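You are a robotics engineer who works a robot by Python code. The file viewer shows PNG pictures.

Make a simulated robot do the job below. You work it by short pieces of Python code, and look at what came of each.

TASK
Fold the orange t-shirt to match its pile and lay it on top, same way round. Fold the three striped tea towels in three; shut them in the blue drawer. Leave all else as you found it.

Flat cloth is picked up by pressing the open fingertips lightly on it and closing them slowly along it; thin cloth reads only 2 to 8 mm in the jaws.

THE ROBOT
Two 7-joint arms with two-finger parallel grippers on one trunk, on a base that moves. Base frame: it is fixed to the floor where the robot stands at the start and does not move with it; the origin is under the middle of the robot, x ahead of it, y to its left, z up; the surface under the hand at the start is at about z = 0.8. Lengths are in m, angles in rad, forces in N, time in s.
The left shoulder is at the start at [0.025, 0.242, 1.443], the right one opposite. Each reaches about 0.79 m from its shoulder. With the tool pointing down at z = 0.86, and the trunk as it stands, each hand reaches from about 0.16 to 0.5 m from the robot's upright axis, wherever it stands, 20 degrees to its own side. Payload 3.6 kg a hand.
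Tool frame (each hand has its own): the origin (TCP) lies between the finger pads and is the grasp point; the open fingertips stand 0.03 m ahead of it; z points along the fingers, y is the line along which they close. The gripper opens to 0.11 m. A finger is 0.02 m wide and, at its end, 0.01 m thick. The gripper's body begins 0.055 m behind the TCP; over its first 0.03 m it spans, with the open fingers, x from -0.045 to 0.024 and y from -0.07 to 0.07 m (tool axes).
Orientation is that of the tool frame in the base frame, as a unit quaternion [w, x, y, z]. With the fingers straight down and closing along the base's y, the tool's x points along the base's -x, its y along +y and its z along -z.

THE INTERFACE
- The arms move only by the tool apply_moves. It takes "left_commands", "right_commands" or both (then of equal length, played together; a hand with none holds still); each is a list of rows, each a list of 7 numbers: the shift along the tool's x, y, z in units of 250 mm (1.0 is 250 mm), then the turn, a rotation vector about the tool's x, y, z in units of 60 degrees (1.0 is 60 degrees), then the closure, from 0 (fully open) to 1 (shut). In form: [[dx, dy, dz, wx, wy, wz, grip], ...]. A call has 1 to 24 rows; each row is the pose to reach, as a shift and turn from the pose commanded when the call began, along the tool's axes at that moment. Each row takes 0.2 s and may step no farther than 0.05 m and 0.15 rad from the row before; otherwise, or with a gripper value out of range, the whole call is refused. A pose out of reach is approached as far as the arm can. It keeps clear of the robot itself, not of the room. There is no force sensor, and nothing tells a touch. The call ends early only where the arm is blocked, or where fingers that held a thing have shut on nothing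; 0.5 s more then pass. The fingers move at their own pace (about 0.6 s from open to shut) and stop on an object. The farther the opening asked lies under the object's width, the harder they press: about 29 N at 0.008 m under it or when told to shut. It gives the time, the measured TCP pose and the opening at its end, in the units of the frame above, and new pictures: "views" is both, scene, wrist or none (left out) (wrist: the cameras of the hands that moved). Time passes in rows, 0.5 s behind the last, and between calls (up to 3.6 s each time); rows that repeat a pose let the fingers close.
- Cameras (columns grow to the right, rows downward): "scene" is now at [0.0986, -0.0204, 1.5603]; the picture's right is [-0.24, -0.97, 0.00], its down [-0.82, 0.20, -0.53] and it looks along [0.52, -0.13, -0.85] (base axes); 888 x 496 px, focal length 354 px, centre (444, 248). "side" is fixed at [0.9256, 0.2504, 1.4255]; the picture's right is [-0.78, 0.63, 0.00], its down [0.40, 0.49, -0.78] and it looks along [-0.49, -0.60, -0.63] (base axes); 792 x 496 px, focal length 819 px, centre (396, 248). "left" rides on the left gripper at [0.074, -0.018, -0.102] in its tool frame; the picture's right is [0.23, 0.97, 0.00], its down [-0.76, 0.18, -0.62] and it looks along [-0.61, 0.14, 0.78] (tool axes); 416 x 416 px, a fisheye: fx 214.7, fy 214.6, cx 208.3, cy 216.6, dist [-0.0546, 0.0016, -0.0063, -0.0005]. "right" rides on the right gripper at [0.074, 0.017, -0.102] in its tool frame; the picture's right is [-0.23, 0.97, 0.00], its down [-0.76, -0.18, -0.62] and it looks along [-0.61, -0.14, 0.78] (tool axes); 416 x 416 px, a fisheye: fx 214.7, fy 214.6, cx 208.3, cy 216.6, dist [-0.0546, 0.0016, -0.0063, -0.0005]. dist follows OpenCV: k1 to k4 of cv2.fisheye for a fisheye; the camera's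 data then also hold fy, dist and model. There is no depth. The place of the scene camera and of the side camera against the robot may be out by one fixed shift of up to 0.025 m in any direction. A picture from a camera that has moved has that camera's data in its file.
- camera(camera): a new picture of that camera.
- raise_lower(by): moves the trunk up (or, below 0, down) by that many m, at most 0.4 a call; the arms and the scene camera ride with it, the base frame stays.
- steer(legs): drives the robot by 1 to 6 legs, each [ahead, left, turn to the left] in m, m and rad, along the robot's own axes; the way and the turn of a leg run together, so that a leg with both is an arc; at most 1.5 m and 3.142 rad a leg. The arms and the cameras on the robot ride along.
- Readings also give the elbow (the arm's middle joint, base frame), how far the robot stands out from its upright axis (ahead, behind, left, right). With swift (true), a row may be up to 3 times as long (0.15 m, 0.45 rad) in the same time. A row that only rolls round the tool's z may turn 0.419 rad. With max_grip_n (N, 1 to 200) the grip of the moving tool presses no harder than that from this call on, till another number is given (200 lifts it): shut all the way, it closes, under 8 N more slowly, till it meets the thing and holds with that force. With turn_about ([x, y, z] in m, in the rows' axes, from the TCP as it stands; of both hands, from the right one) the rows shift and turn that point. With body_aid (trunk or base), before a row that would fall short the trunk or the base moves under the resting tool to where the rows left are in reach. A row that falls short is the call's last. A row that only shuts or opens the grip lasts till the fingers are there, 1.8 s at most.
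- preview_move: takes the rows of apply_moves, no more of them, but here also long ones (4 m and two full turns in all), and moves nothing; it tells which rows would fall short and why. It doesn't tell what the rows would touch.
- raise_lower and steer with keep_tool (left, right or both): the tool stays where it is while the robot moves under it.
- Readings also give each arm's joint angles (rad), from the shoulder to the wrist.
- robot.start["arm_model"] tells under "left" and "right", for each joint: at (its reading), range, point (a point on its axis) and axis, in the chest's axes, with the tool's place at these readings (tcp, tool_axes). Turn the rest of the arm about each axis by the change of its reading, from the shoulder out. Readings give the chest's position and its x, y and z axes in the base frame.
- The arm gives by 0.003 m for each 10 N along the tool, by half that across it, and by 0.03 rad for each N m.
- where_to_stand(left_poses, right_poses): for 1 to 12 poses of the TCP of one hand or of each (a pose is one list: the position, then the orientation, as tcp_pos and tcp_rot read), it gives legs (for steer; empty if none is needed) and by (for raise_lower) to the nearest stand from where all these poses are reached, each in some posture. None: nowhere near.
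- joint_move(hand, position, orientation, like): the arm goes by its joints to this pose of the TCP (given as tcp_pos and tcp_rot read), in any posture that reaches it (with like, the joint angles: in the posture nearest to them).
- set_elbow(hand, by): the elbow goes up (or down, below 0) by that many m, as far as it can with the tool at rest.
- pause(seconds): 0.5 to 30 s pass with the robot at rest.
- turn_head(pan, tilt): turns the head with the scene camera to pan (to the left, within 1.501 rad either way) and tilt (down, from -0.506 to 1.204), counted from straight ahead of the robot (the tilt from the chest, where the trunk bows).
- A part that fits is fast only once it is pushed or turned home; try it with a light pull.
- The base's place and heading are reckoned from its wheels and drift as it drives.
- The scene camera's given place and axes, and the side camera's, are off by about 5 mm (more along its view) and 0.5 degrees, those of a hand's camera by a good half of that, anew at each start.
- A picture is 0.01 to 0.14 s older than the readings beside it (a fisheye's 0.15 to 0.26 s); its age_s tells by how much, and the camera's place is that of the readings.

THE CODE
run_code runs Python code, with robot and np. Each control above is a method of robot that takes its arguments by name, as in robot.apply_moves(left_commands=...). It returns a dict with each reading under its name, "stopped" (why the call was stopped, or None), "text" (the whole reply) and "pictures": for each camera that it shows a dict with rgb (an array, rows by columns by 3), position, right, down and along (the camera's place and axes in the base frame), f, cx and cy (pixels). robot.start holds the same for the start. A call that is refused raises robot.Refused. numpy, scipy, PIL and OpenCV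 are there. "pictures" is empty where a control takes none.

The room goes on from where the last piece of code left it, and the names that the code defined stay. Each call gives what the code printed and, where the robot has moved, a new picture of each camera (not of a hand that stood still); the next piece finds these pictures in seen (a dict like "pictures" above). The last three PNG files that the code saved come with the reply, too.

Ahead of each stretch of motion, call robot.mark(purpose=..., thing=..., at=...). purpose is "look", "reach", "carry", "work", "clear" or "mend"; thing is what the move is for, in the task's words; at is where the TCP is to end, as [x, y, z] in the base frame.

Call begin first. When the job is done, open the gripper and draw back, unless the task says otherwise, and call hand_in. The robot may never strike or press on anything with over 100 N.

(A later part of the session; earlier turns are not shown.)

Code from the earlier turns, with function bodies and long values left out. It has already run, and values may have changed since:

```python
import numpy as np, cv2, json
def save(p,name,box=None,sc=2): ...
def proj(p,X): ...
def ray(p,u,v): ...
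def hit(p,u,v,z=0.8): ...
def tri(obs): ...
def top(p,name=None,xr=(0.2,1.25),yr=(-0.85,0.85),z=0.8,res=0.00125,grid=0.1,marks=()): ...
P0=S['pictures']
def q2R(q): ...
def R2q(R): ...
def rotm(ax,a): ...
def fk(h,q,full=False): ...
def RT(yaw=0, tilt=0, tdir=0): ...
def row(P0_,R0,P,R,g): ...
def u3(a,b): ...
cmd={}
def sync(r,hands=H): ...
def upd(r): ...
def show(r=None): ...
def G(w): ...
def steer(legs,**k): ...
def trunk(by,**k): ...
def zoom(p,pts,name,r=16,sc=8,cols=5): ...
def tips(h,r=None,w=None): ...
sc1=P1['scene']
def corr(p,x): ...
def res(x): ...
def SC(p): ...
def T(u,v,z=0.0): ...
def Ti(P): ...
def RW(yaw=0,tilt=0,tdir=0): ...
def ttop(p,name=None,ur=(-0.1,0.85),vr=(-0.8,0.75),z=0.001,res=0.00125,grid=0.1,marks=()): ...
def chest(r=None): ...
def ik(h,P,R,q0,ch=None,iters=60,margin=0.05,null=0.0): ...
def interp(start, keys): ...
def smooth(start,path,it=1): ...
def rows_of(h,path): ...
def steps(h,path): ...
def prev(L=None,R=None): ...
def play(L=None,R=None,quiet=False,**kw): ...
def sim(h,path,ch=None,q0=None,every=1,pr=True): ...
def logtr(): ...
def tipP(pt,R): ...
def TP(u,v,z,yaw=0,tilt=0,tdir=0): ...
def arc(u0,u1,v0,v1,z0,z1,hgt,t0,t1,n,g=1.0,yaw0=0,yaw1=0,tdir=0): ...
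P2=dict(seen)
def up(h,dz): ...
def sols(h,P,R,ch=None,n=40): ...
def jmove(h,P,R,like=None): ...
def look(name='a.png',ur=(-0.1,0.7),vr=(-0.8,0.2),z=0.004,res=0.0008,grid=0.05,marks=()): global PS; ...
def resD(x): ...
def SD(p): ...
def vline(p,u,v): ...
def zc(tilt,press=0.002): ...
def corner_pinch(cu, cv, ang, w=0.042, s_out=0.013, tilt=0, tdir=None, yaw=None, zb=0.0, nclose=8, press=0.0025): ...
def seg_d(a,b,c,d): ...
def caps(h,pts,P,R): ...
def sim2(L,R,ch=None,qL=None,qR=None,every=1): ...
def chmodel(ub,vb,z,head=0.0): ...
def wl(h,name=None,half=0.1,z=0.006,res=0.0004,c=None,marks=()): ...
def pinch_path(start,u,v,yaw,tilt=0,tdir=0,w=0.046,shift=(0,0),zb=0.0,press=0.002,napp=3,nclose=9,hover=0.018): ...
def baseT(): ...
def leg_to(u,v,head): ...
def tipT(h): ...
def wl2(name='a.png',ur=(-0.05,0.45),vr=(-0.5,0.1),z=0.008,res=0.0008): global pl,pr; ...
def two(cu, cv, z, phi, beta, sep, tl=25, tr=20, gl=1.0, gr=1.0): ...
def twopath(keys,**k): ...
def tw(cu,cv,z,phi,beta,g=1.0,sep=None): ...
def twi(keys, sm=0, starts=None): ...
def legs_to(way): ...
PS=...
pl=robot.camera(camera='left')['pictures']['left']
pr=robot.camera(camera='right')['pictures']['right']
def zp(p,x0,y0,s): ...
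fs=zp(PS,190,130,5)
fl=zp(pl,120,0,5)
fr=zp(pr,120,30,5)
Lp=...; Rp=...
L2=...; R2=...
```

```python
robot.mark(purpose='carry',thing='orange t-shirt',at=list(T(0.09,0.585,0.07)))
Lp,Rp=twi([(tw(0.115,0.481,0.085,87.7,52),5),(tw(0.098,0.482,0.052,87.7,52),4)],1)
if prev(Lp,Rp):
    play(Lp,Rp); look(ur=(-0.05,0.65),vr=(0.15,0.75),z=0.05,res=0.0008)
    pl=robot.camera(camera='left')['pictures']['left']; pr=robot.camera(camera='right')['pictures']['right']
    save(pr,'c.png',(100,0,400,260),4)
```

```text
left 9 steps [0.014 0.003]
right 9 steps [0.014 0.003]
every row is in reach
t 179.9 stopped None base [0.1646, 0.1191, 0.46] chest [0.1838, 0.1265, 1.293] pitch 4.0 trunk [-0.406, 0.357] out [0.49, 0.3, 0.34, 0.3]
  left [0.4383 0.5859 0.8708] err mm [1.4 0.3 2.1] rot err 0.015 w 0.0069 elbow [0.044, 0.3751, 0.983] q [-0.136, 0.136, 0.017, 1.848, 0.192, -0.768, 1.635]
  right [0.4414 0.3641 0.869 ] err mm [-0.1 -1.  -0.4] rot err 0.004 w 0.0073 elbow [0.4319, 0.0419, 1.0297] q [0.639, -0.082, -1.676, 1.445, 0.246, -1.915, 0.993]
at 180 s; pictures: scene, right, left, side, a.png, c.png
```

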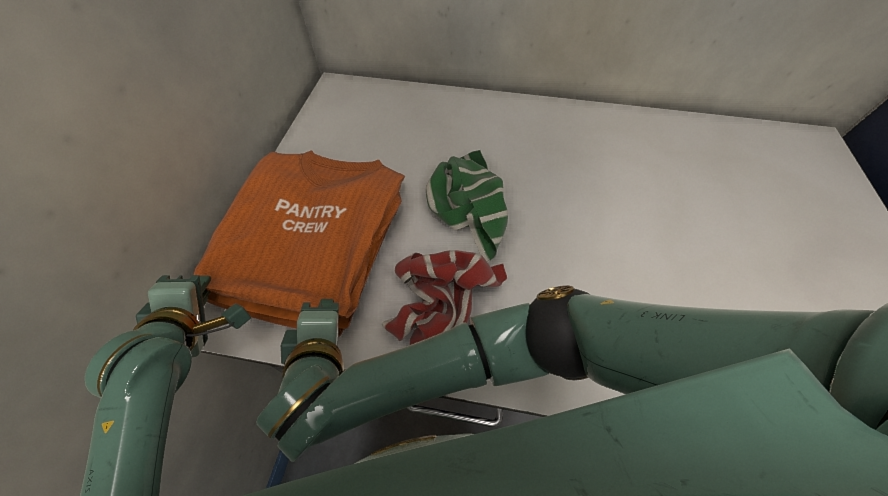

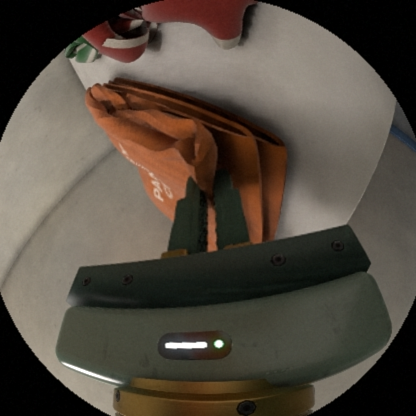

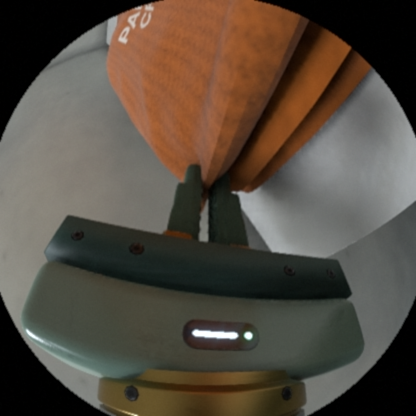

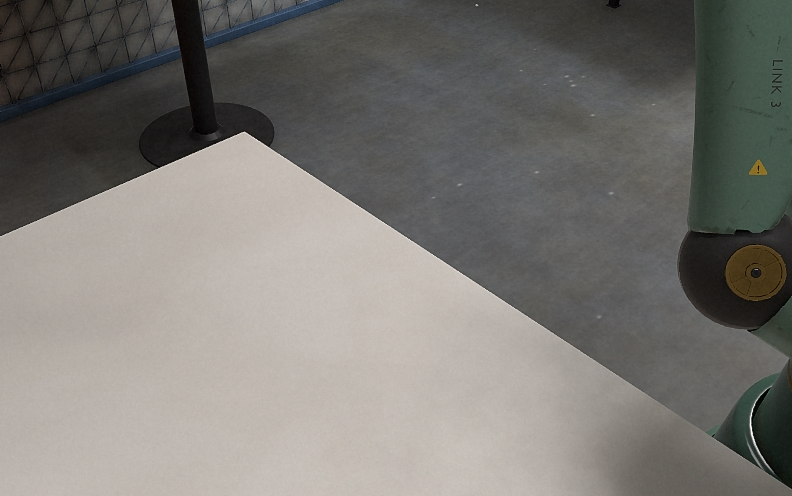

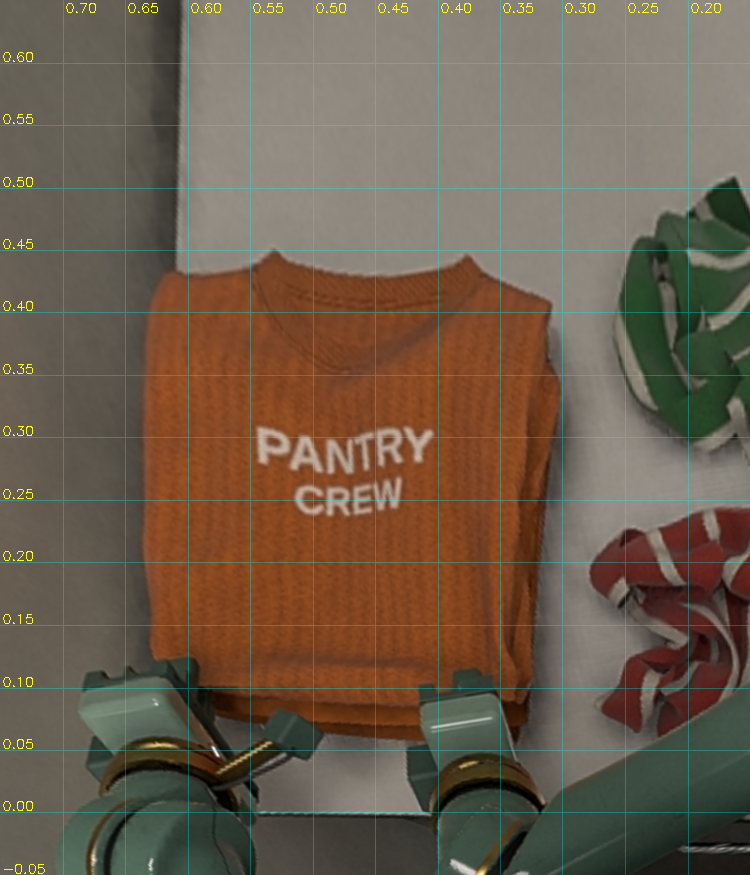

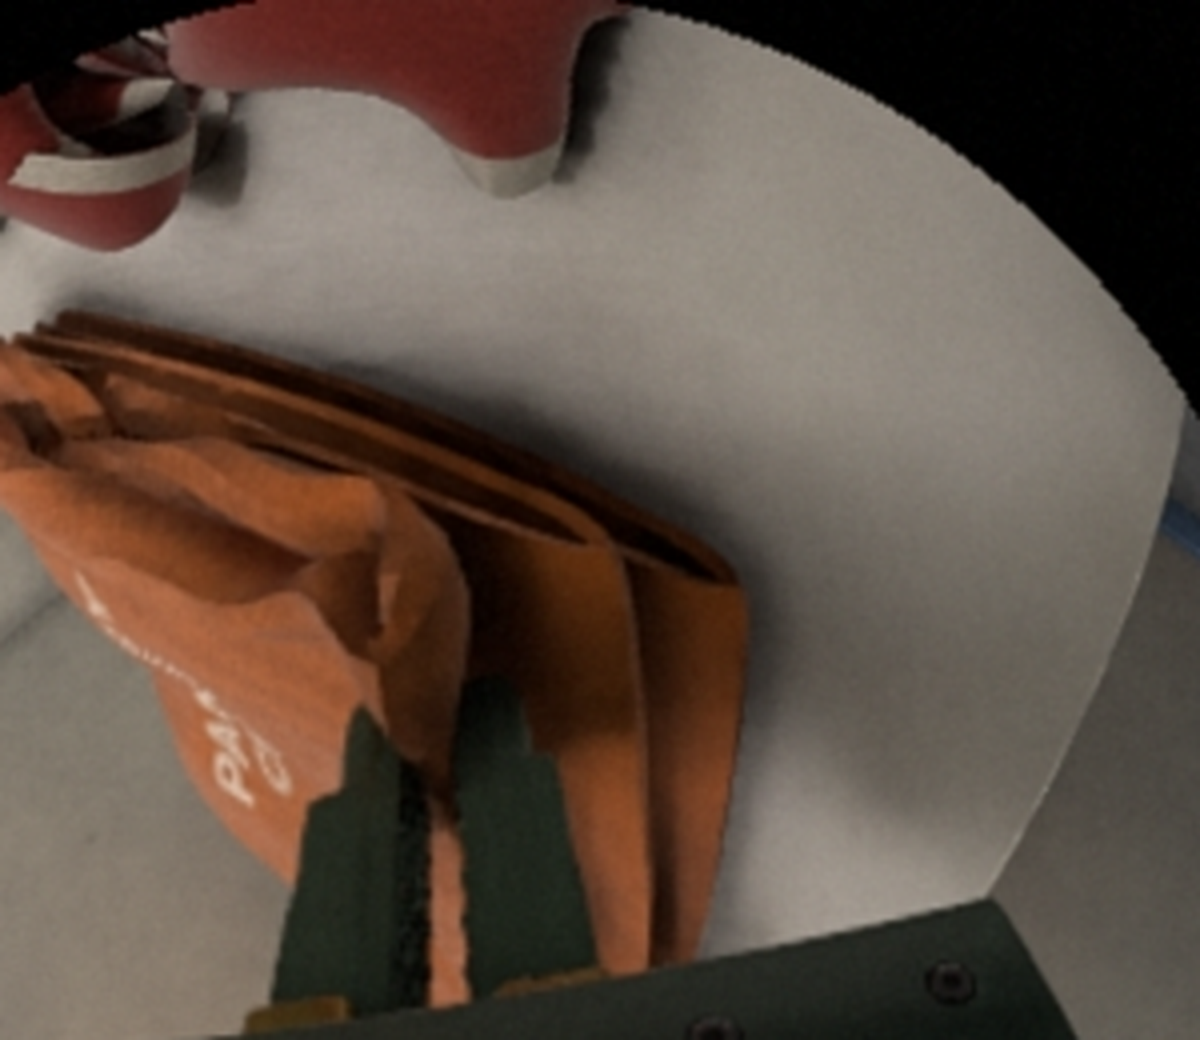

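```python
robot.mark(purpose='clear',thing='orange t-shirt',at=list(T(0.03,0.55,0.17)))
g1=G(0.028)
Lp,Rp=twi([(tw(0.091,0.482,0.055,87.7,52),1),(tw(0.089,0.482,0.060,87.7,52,g1),3),(tw(0.05,0.478,0.068,87.7,50,g1),4),(tw(0.035,0.46,0.15,85,35,G(0.04)),5)])
sim2(Lp,Rp,every=6)
if prev(Lp,Rp):
    play(Lp,Rp); look(ur=(-0.05,0.65),vr=(0.0,0.75),z=0.05,res=0.0008)
    pl=robot.camera(camera='left')['pictures']['left']; pr=robot.camera(camera='right')['pictures']['right']
    save(pr,'c.png',(60,0,416,260),3.5)
```

```text
0 L [-0.2  0.1  0.   1.9  0.2 -0.8  1.6] e0.000 [-0.33  0.4   0.18] R [ 0.6 -0.1 -1.7  1.5  0.2 -1.9  1. ] e0.000 [0.03 0.04 0.23] gap 0.069
6 L [-0.2  0.2  0.   2.   0.2 -0.9  1.7] e0.000 [-0.36  0.39  0.19] R [ 0.5 -0.1 -1.6  1.5  0.2 -2.   0.9] e0.000 [0.01 0.03 0.21] gap 0.069
12 L [-0.1  0.1  0.   2.3  0.5 -1.7  1.8] e0.000 [-0.32  0.4   0.18] R [ 0.3 -0.2 -1.3  1.9  0.3 -2.3  0.7] e0.000 [-0.05  0.03  0.2 ] gap 0.069
left 13 steps [0.018 0.053]
right 13 steps [0.018 0.053]
right hand would fall short: row 10, 11, 12, 13 (row 10: the arm would meet the robot's body; short by 0.015 m and 0.035 rad; the last pose is in reach with the trunk moved by 0.1 m; with body_aid the robot looks for a place from which the rows are in reach)
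at 180 s; pictures: scene, side
```

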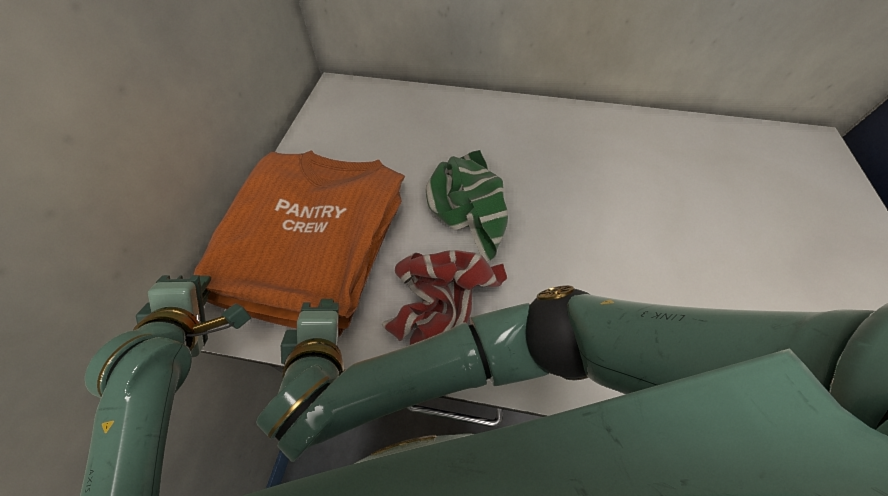

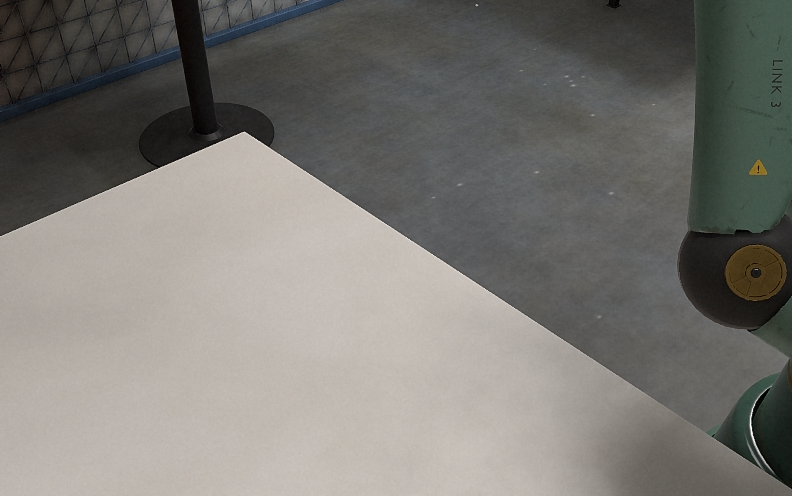

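```python
Lp,Rp=twi([(tw(0.091,0.482,0.055,87.7,52),1),(tw(0.089,0.482,0.060,87.7,52,g1),3),(tw(0.055,0.478,0.068,87.7,50,g1),4)])
Lp+=smooth(Lp[-1],interp(Lp[-1],[(*tw(0.06,0.46,0.125,85,40,G(0.04))[0],4),(*TP(0.08,0.49,0.19,45,35,30),G(0.05),8)]))
Rp+=smooth(Rp[-1],interp(Rp[-1],[(*tw(0.065,0.44,0.125,85,42,G(0.04))[1],4),(*TP(0.17,0.08,0.20,50,35,25),G(0.05),8)]))
sim2(Lp,Rp,every=6)
if prev(Lp,Rp):
    play(Lp,Rp); look(ur=(-0.05,0.65),vr=(0.0,0.75),z=0.05,res=0.0008)
    pl=robot.camera(camera='left')['pictures']['left']; pr=robot.camera(camera='right')['pictures']['right']
```

```text
0 L [-0.2  0.1  0.   1.9  0.2 -0.8  1.6] e0.000 [-0.33  0.4   0.18] R [ 0.6 -0.1 -1.7  1.5  0.2 -1.9  1. ] e0.000 [0.03 0.04 0.23] gap 0.069
6 L [-0.2  0.2  0.   2.   0.2 -0.9  1.7] e0.000 [-0.36  0.39  0.19] R [ 0.5 -0.1 -1.6  1.5  0.2 -2.   0.9] e0.000 [0.01 0.03 0.21] gap 0.069
12 L [-0.1  0.2 -0.   2.2  0.4 -1.5  1.7] e0.000 [-0.32  0.41  0.18] R [ 0.3  0.  -1.3  2.   0.3 -2.2  0.8] e0.000 [-0.02 -0.03  0.19] gap 0.106
18 L [ 0.1  0.2 -0.2  2.4  0.7 -2.2  1.5] e0.000 [-0.27  0.43  0.18] R [-0.1  0.2 -0.5  2.5  0.6 -2.3  0.7] e0.056 [-0.09 -0.13  0.18] gap 0.241
19 L [ 0.1  0.1 -0.3  2.4  0.7 -2.3  1.5] e0.000 [-0.25  0.42  0.18] R [-0.1  0.2 -0.2  2.5  0.8 -2.3  0.7] e0.076 [-0.1  -0.12  0.18] gap 0.268
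left 20 steps [0.016 0.109]
right 20 steps [0.036 0.097]
right hand would fall short: row 10, 11, 12, 13, 14, 15, 16, 17, 18, 19, 20 (row 10: the arm would meet the robot's body; short by 0.011 m and 0.017 rad; the last pose is in reach with the trunk moved by 0.05 m; with body_aid the robot looks for a place from which the rows are in reach)
at 183 s; pictures: scene, side
```

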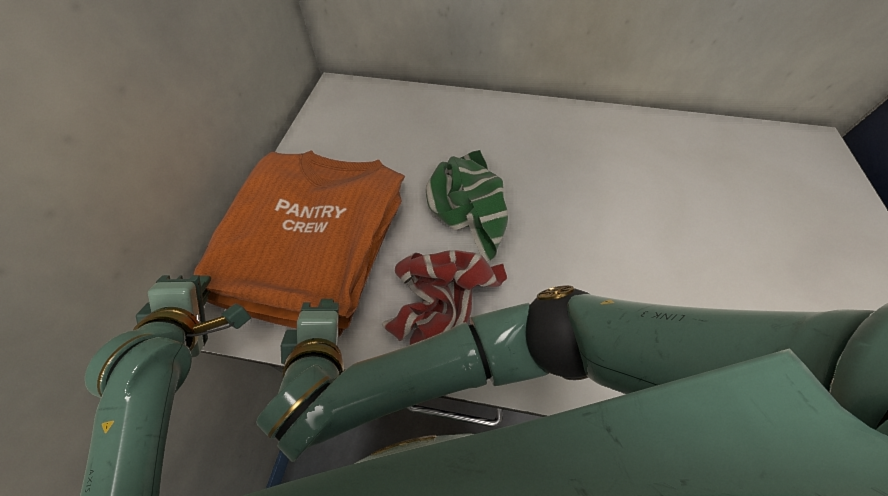

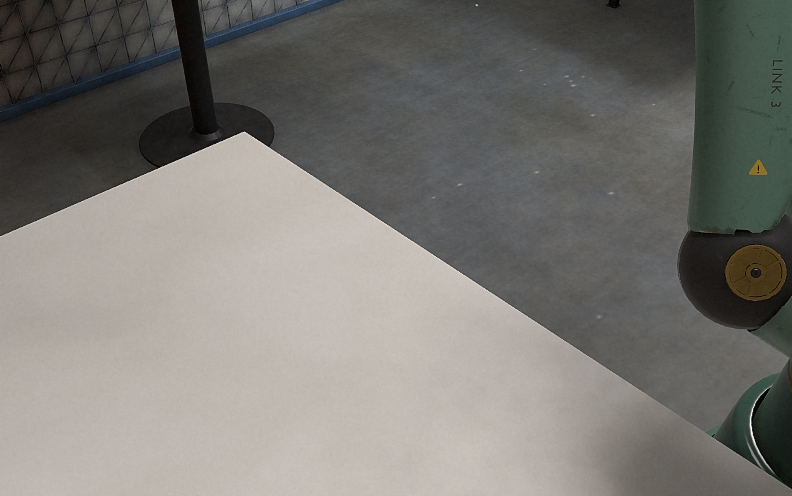

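```python
Lp,Rp=Lp[:8],Rp[:8]
if prev(Lp,Rp) and play(Lp,Rp):
    r=trunk(0.11); logtr(); look(ur=(-0.05,0.65),vr=(0.0,0.75),z=0.05,res=0.0008)
    pl=robot.camera(camera='left')['pictures']['left']; pr=robot.camera(camera='right')['pictures']['right']
    save(pr,'c.png',(60,0,416,260),3.5)
```

```text
left 8 steps [0.009 0.009]
right 8 steps [0.009 0.009]
every row is in reach
t 185.8 stopped None base [0.1646, 0.1191, 0.46] chest [0.1842, 0.1272, 1.293] pitch 4.0 trunk [-0.406, 0.357] out [0.45, 0.3, 0.35, 0.3]
  left [0.3962 0.5788 0.8828] err mm [ 1.4 -0.  -2.7] rot err 0.005 w 0.0281 elbow [0.0051, 0.37, 0.9921] q [-0.258, 0.176, 0.044, 2.002, 0.234, -0.853, 1.662]
  right [0.399  0.358  0.8854] err mm [-0.4 -0.3 -0.7] rot err 0.006 w 0.0281 elbow [0.408, 0.0391, 1.019] q [0.553, -0.112, -1.651, 1.532, 0.265, -2.054, 1.009]
t 187.7 stopped None base [0.1646, 0.1191, 0.46] chest [0.1694, 0.1201, 1.4032] pitch 1.3 trunk [-0.516, 0.247] out [0.45, 0.3, 0.35, 0.3]
  left [0.3962 0.5794 0.9919] err mm [0. 0. 0.] rot err 0.0 w 0.0281 elbow [0.0042, 0.3711, 1.0999] q [-0.251, 0.182, 0.031, 1.953, 0.236, -0.86, 1.67]
  right [0.3989 0.3579 0.9946] err mm [0. 0. 0.] rot err 0.0 w 0.0281 elbow [0.4041, 0.038, 1.1371] q [0.555, -0.112, -1.658, 1.504, 0.295, -2.016, 1.011]
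TR [1.403 0.005 1.335]
at 188 s; pictures: scene, right, left, side, a.png, c.png
```

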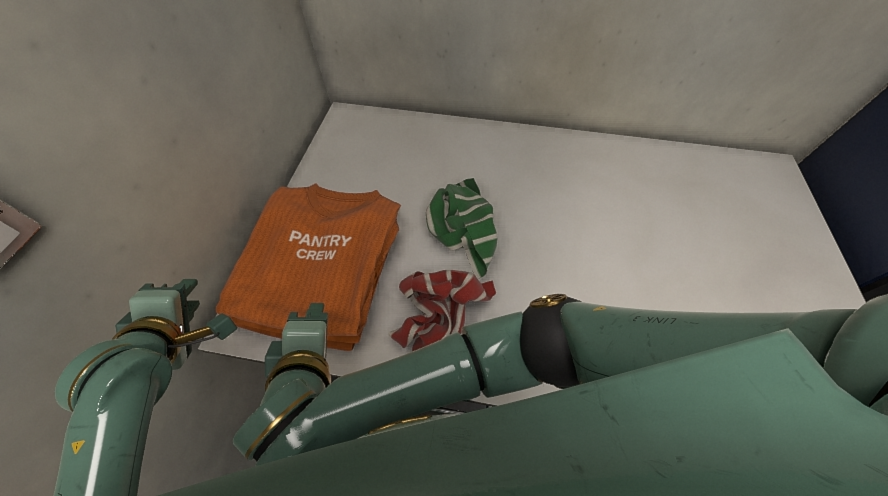

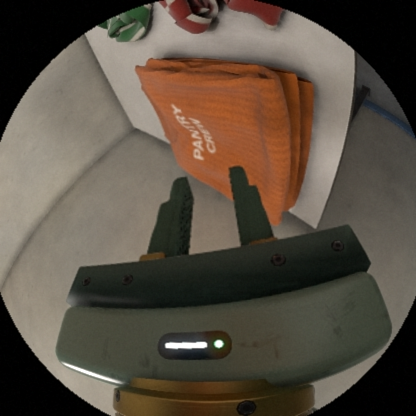

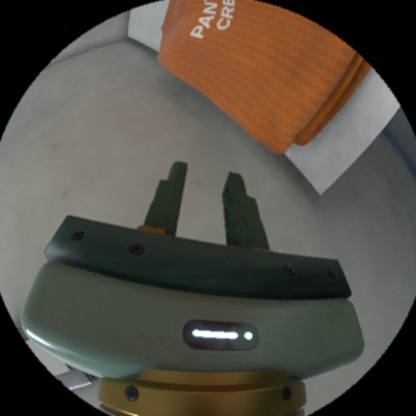

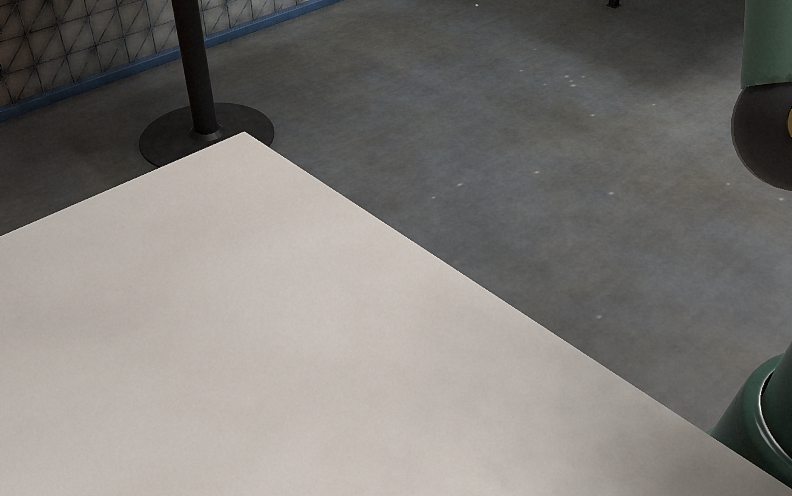

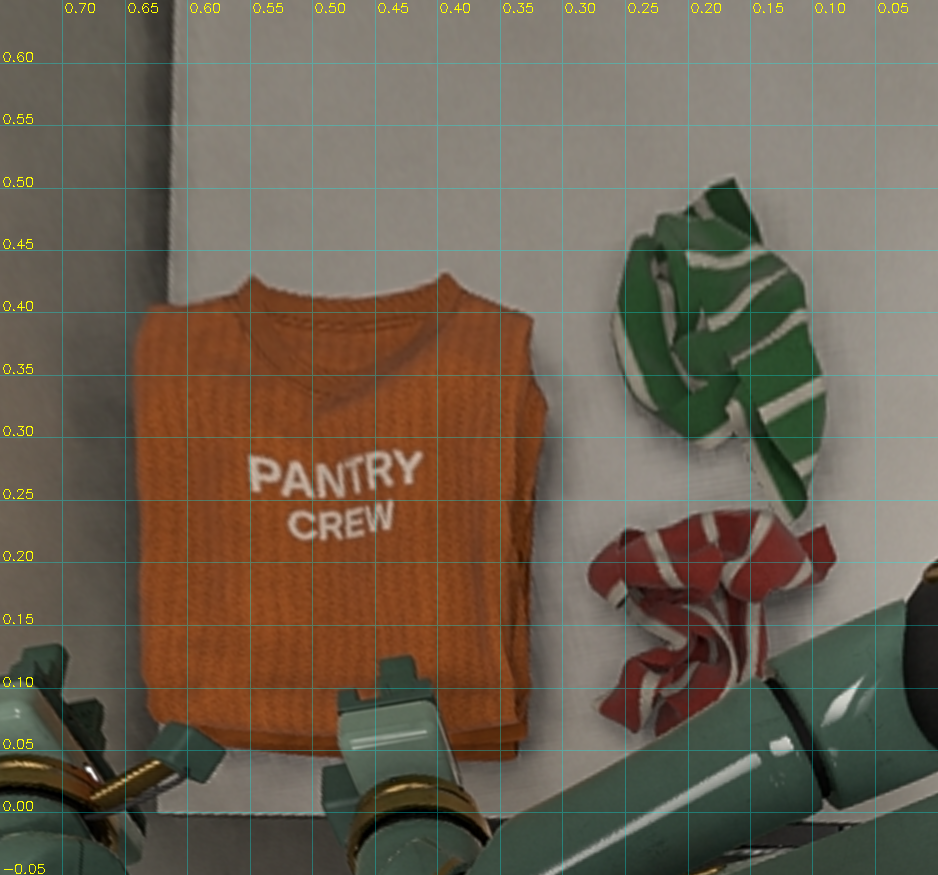

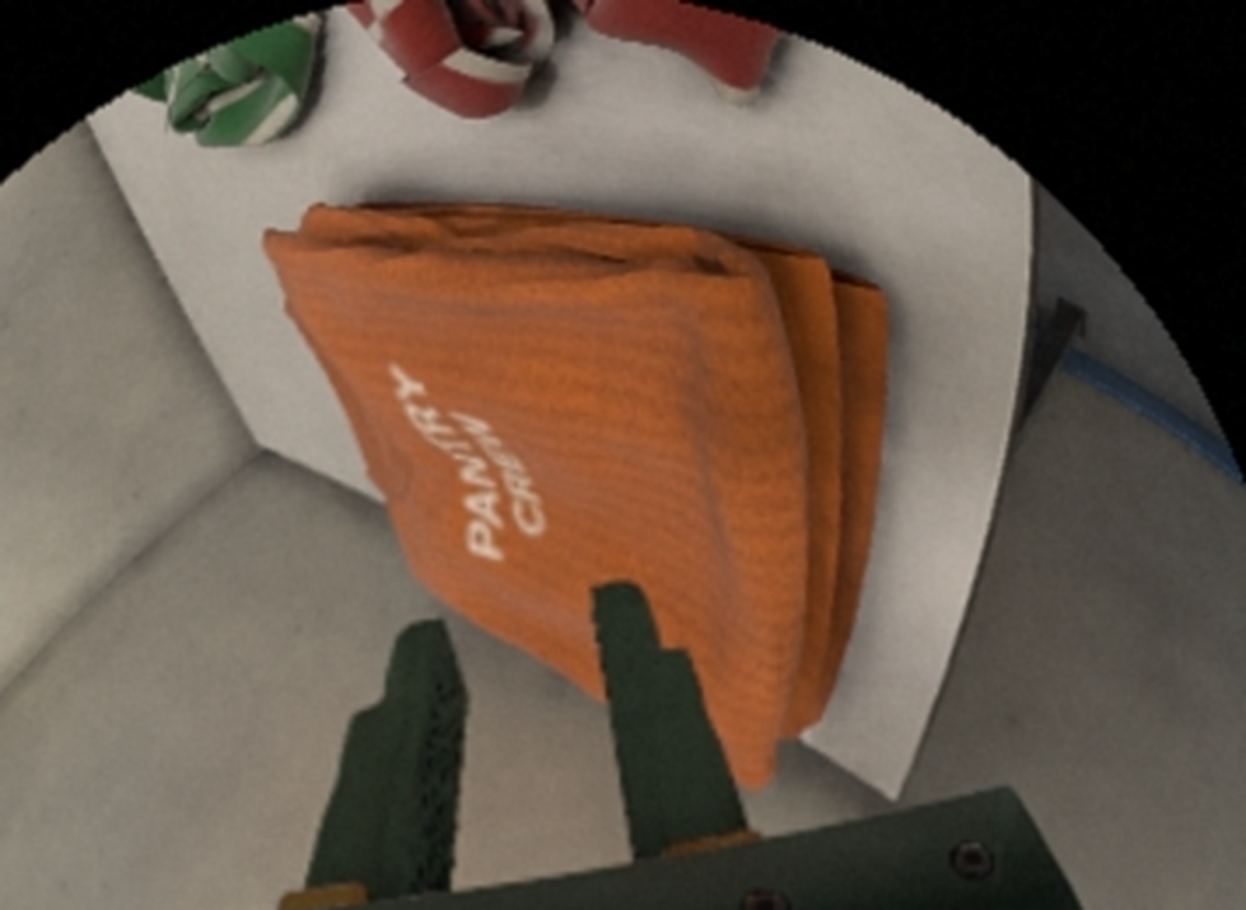

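```python
save(PS,'a.png',(190,160,430,370),5); save(pl,'b.png',(140,0,400,200),5)
```

```text
at 188 s; pictures: a.png, b.png
```

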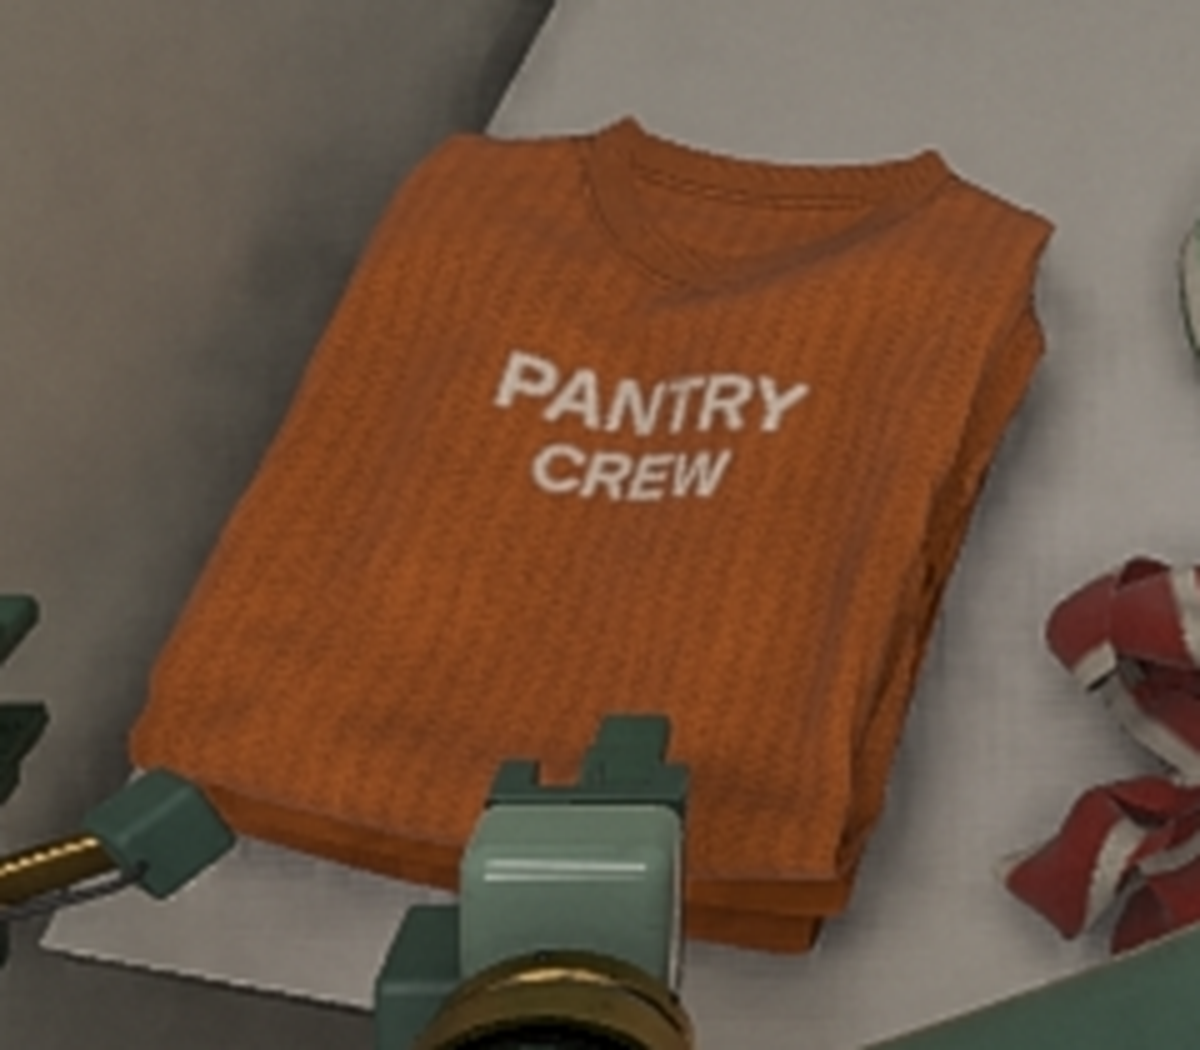

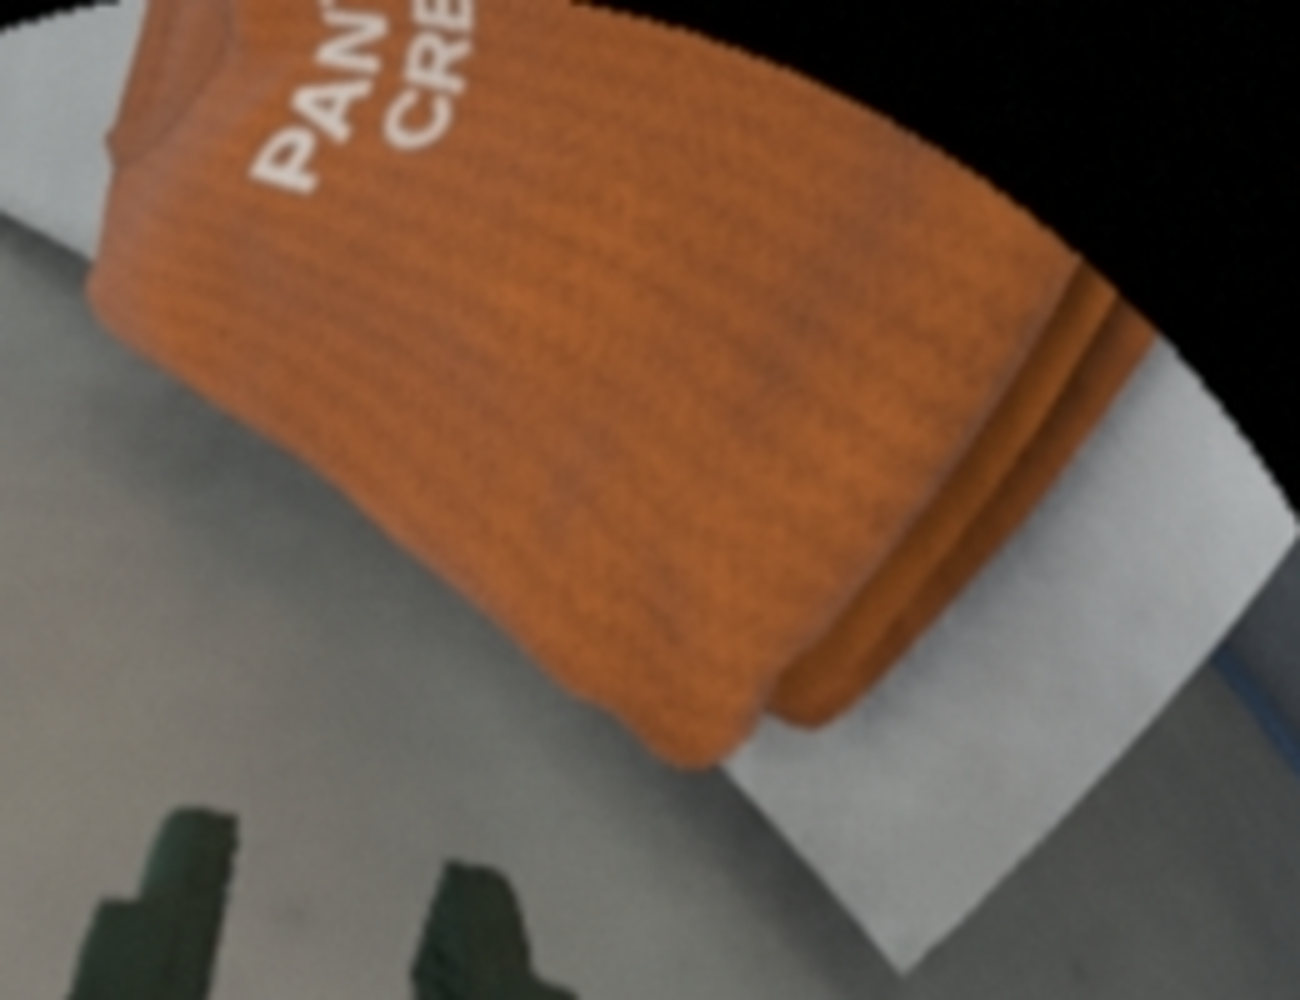

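```python
fs=zp(PS,190,160,5); fl=zp(pl,140,0,5); fr=zp(pr,60,0,3.5)
for n,o in {'P top':[fs(511,351),fl(250,178),fr(472,555)],'Y top':[fs(806,386),fr(390,368)],'C':[fs(532,470),fl(410,150)],'left shoulder':[fs(450,137),fl(88,292)],'left neck':[fs(629,117),fl(106,140)],'right shoulder':[fs(1054,227),fr(264,233)],'near left':[fs(132,748),fl(692,769),fr(760,788)],'near right':[fs(840,872),fr(762,268)],'pile2 near right':[fs(846,912),fr(828,260)],'pile1 near right':[fs(812,950),fr(886,292)],'table corner':[fs(40,945),fl(903,976),fr(896,798)]}.items():
    X_,e=tri(o); print(n,Ti(X_).round(3),np.round(e,3))
```

```text
P top [0.275 0.54  0.067] [0.001 0.004 0.005]
Y top [0.282 0.408 0.061] [0.001 0.001]
C [0.223 0.514 0.059] [0.001 0.001]
left shoulder [0.39  0.618 0.067] [0. 0.]
left neck [0.432 0.551 0.047] [0.001 0.001]
right shoulder [0.399 0.325 0.043] [0. 0.]
near left [0.077 0.626 0.052] [0.001 0.003 0.004]
near right [0.08  0.339 0.034] [0. 0.]
pile2 near right [ 0.073  0.343 -0.   ] [0.001 0.001]
pile1 near right [ 0.062  0.36  -0.026] [0.001 0.001]
table corner [ 0.013  0.676 -0.022] [0.001 0.002 0.001]
at 188 s; pictures: none, as the robot has not moved
```

```python
save(PS,'a.png',(380,165,520,365),6)
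save(sc1,'b.png',(90,180,230,380),6)
```

```text
at 188 s; pictures: a.png, b.png
```

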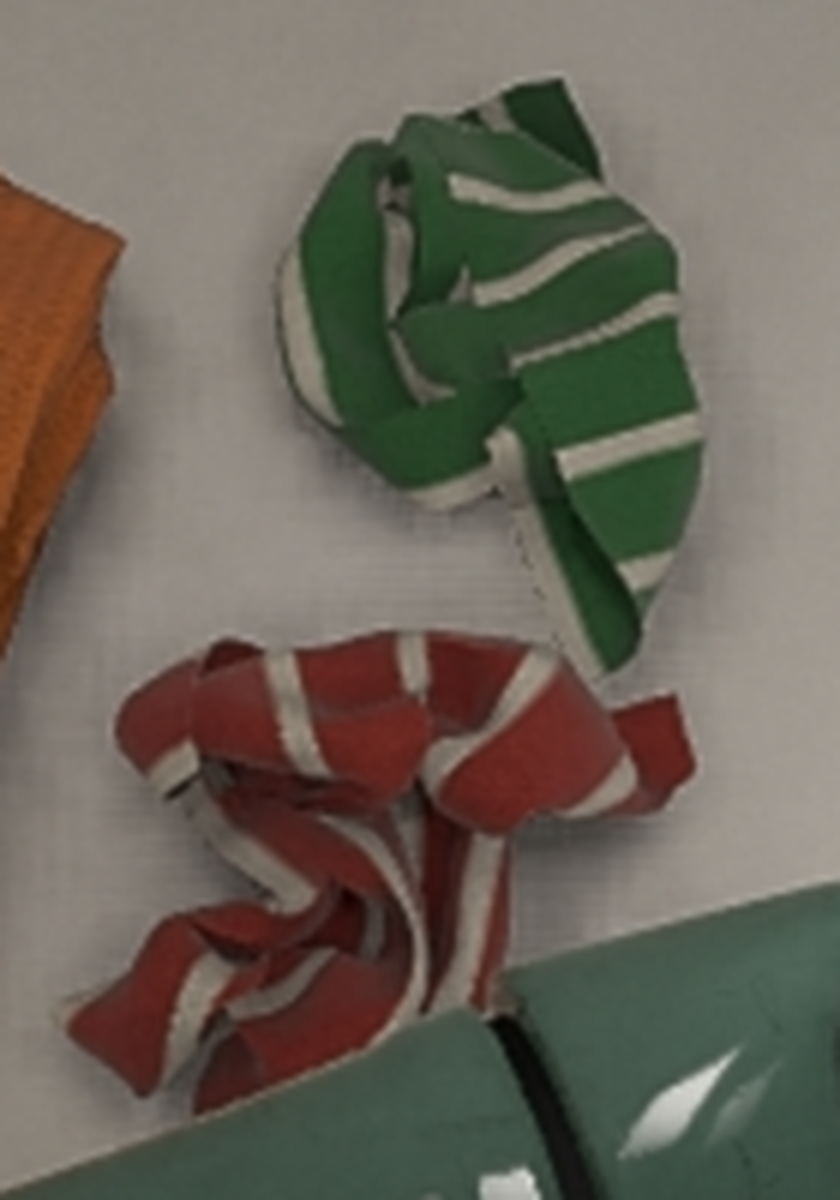

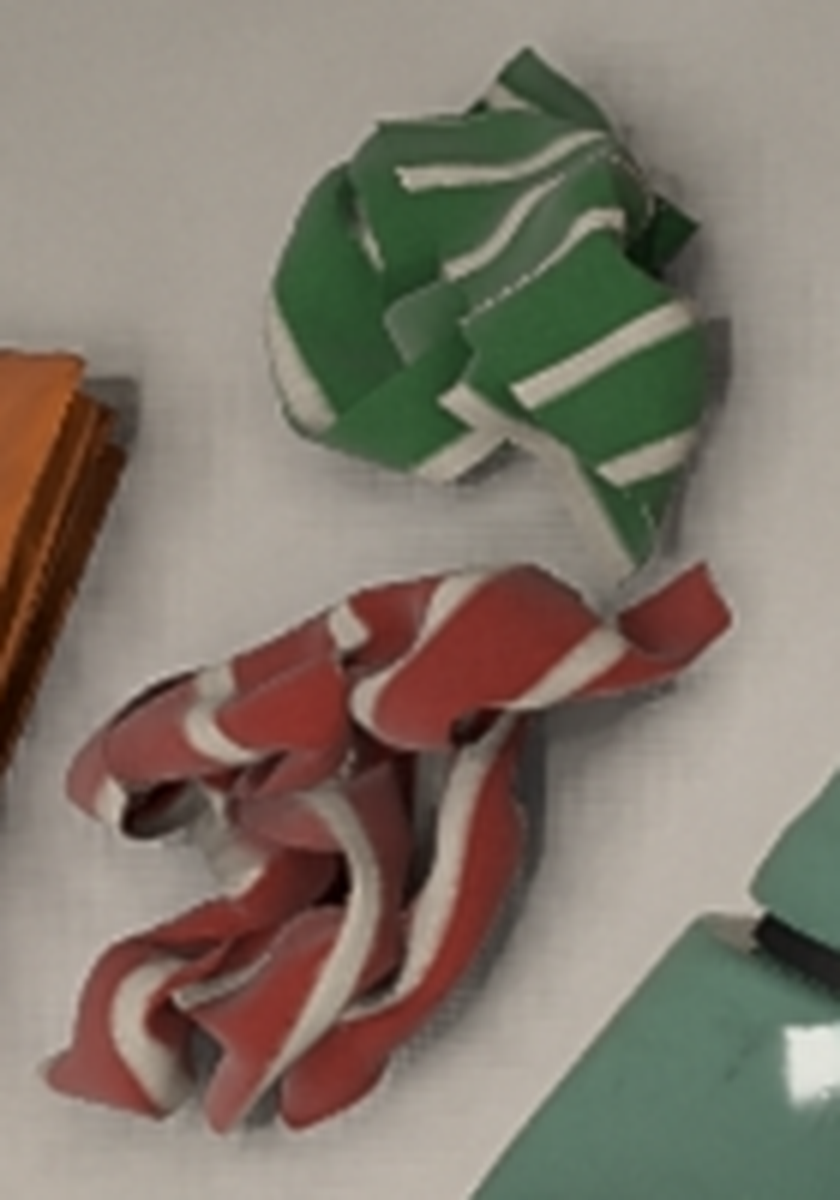

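```python
robot.mark(purpose='look',thing='third striped tea towel',at=list(cmd['right'][0]))
r=robot.turn_head(pan=1.5,tilt=0.6); upd(r); hl=r['pictures']['scene']; save(hl,'a.png',None,1.6)
r=robot.turn_head(pan=-1.5,tilt=0.45); upd(r); hr=r['pictures']['scene']; save(hr,'b.png',None,1.6)
```

```text
at 193 s; pictures: scene, side, a.png, b.png
```

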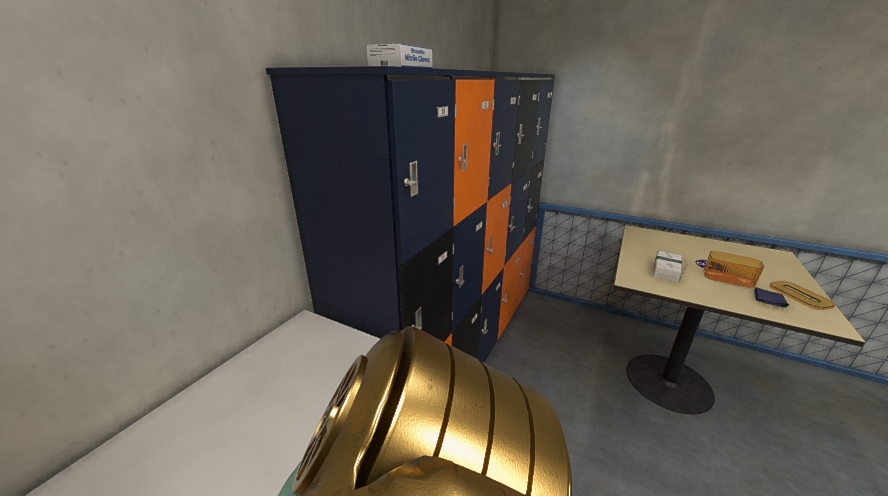

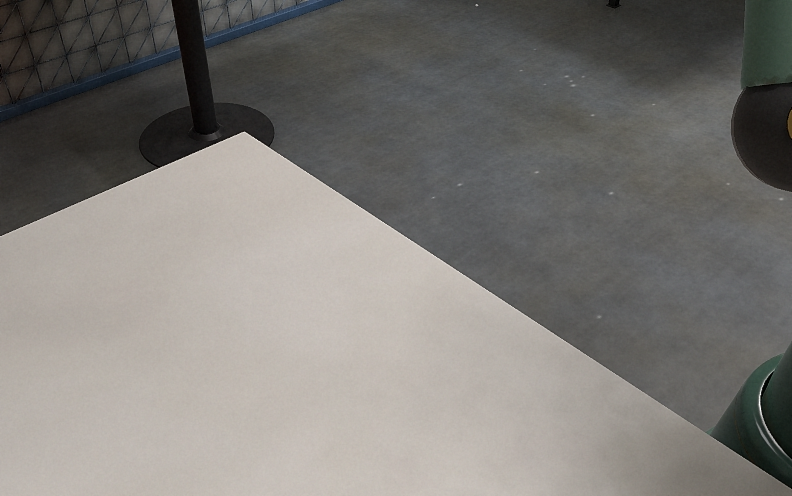

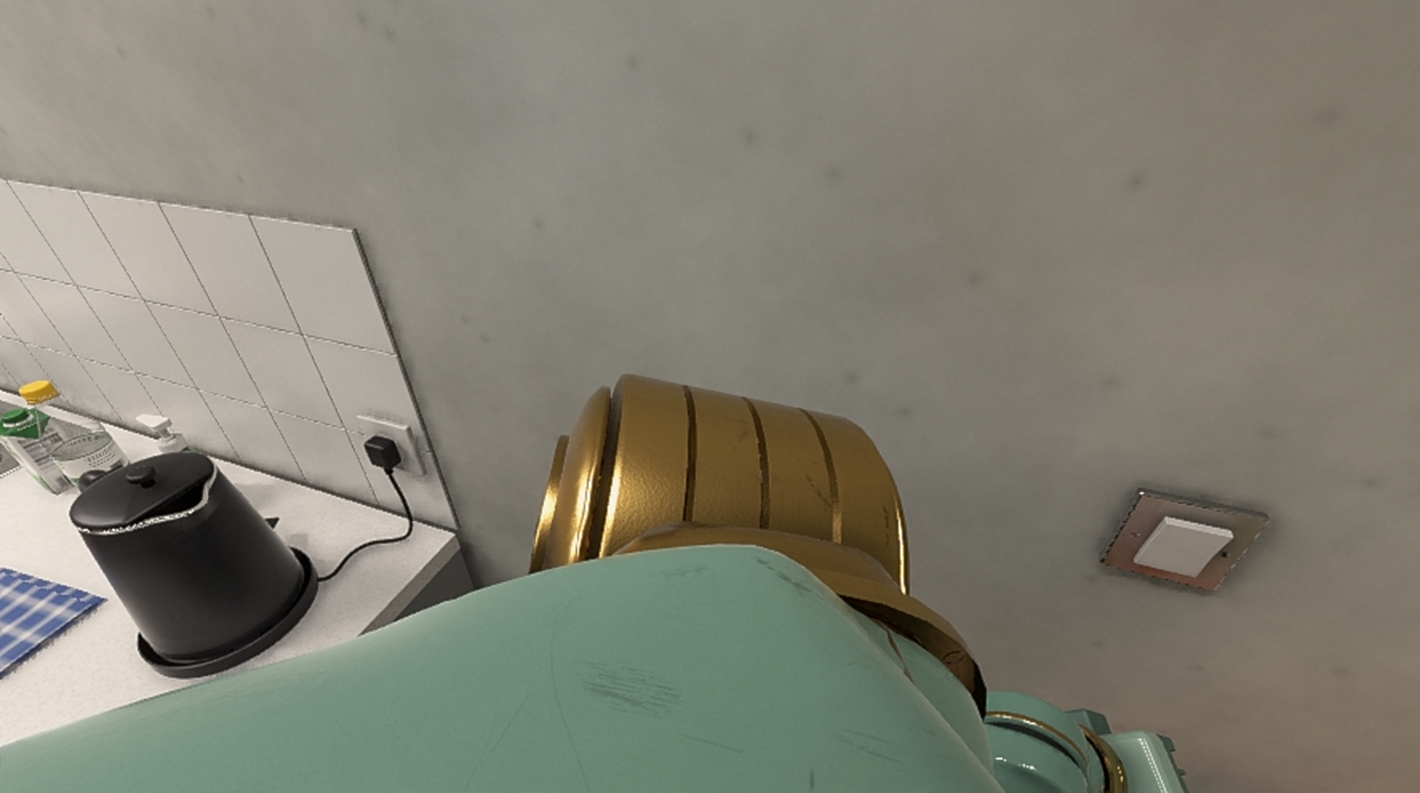

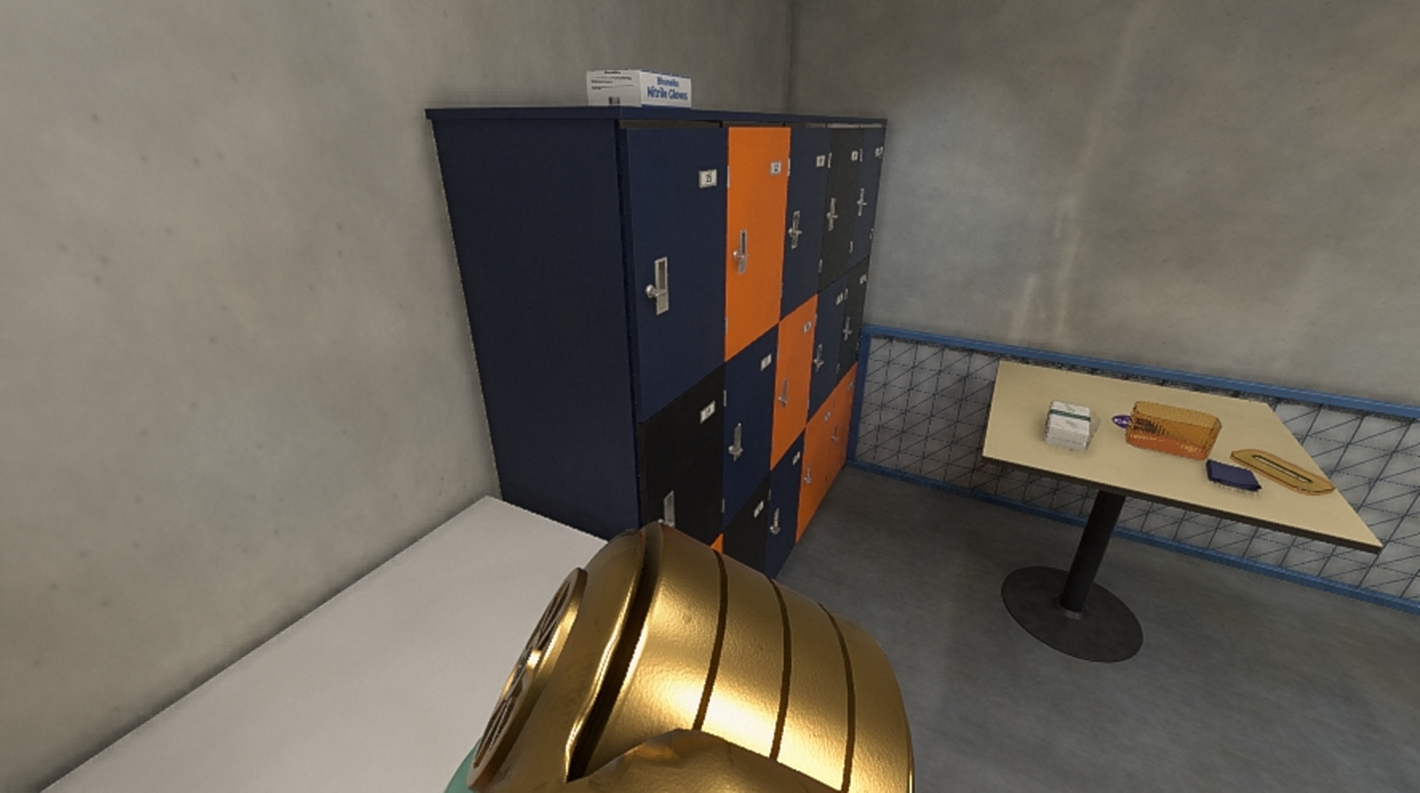

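```python
save(SC(P0['scene']),'a.png',(280,295,470,385),7)
save(P2['left'],'b.png',(200,40,416,200),6)
save(SC(P2['scene']),'c.png',(100,370,330,496),6)
```

```text
at 193 s; pictures: a.png, b.png, c.png
```

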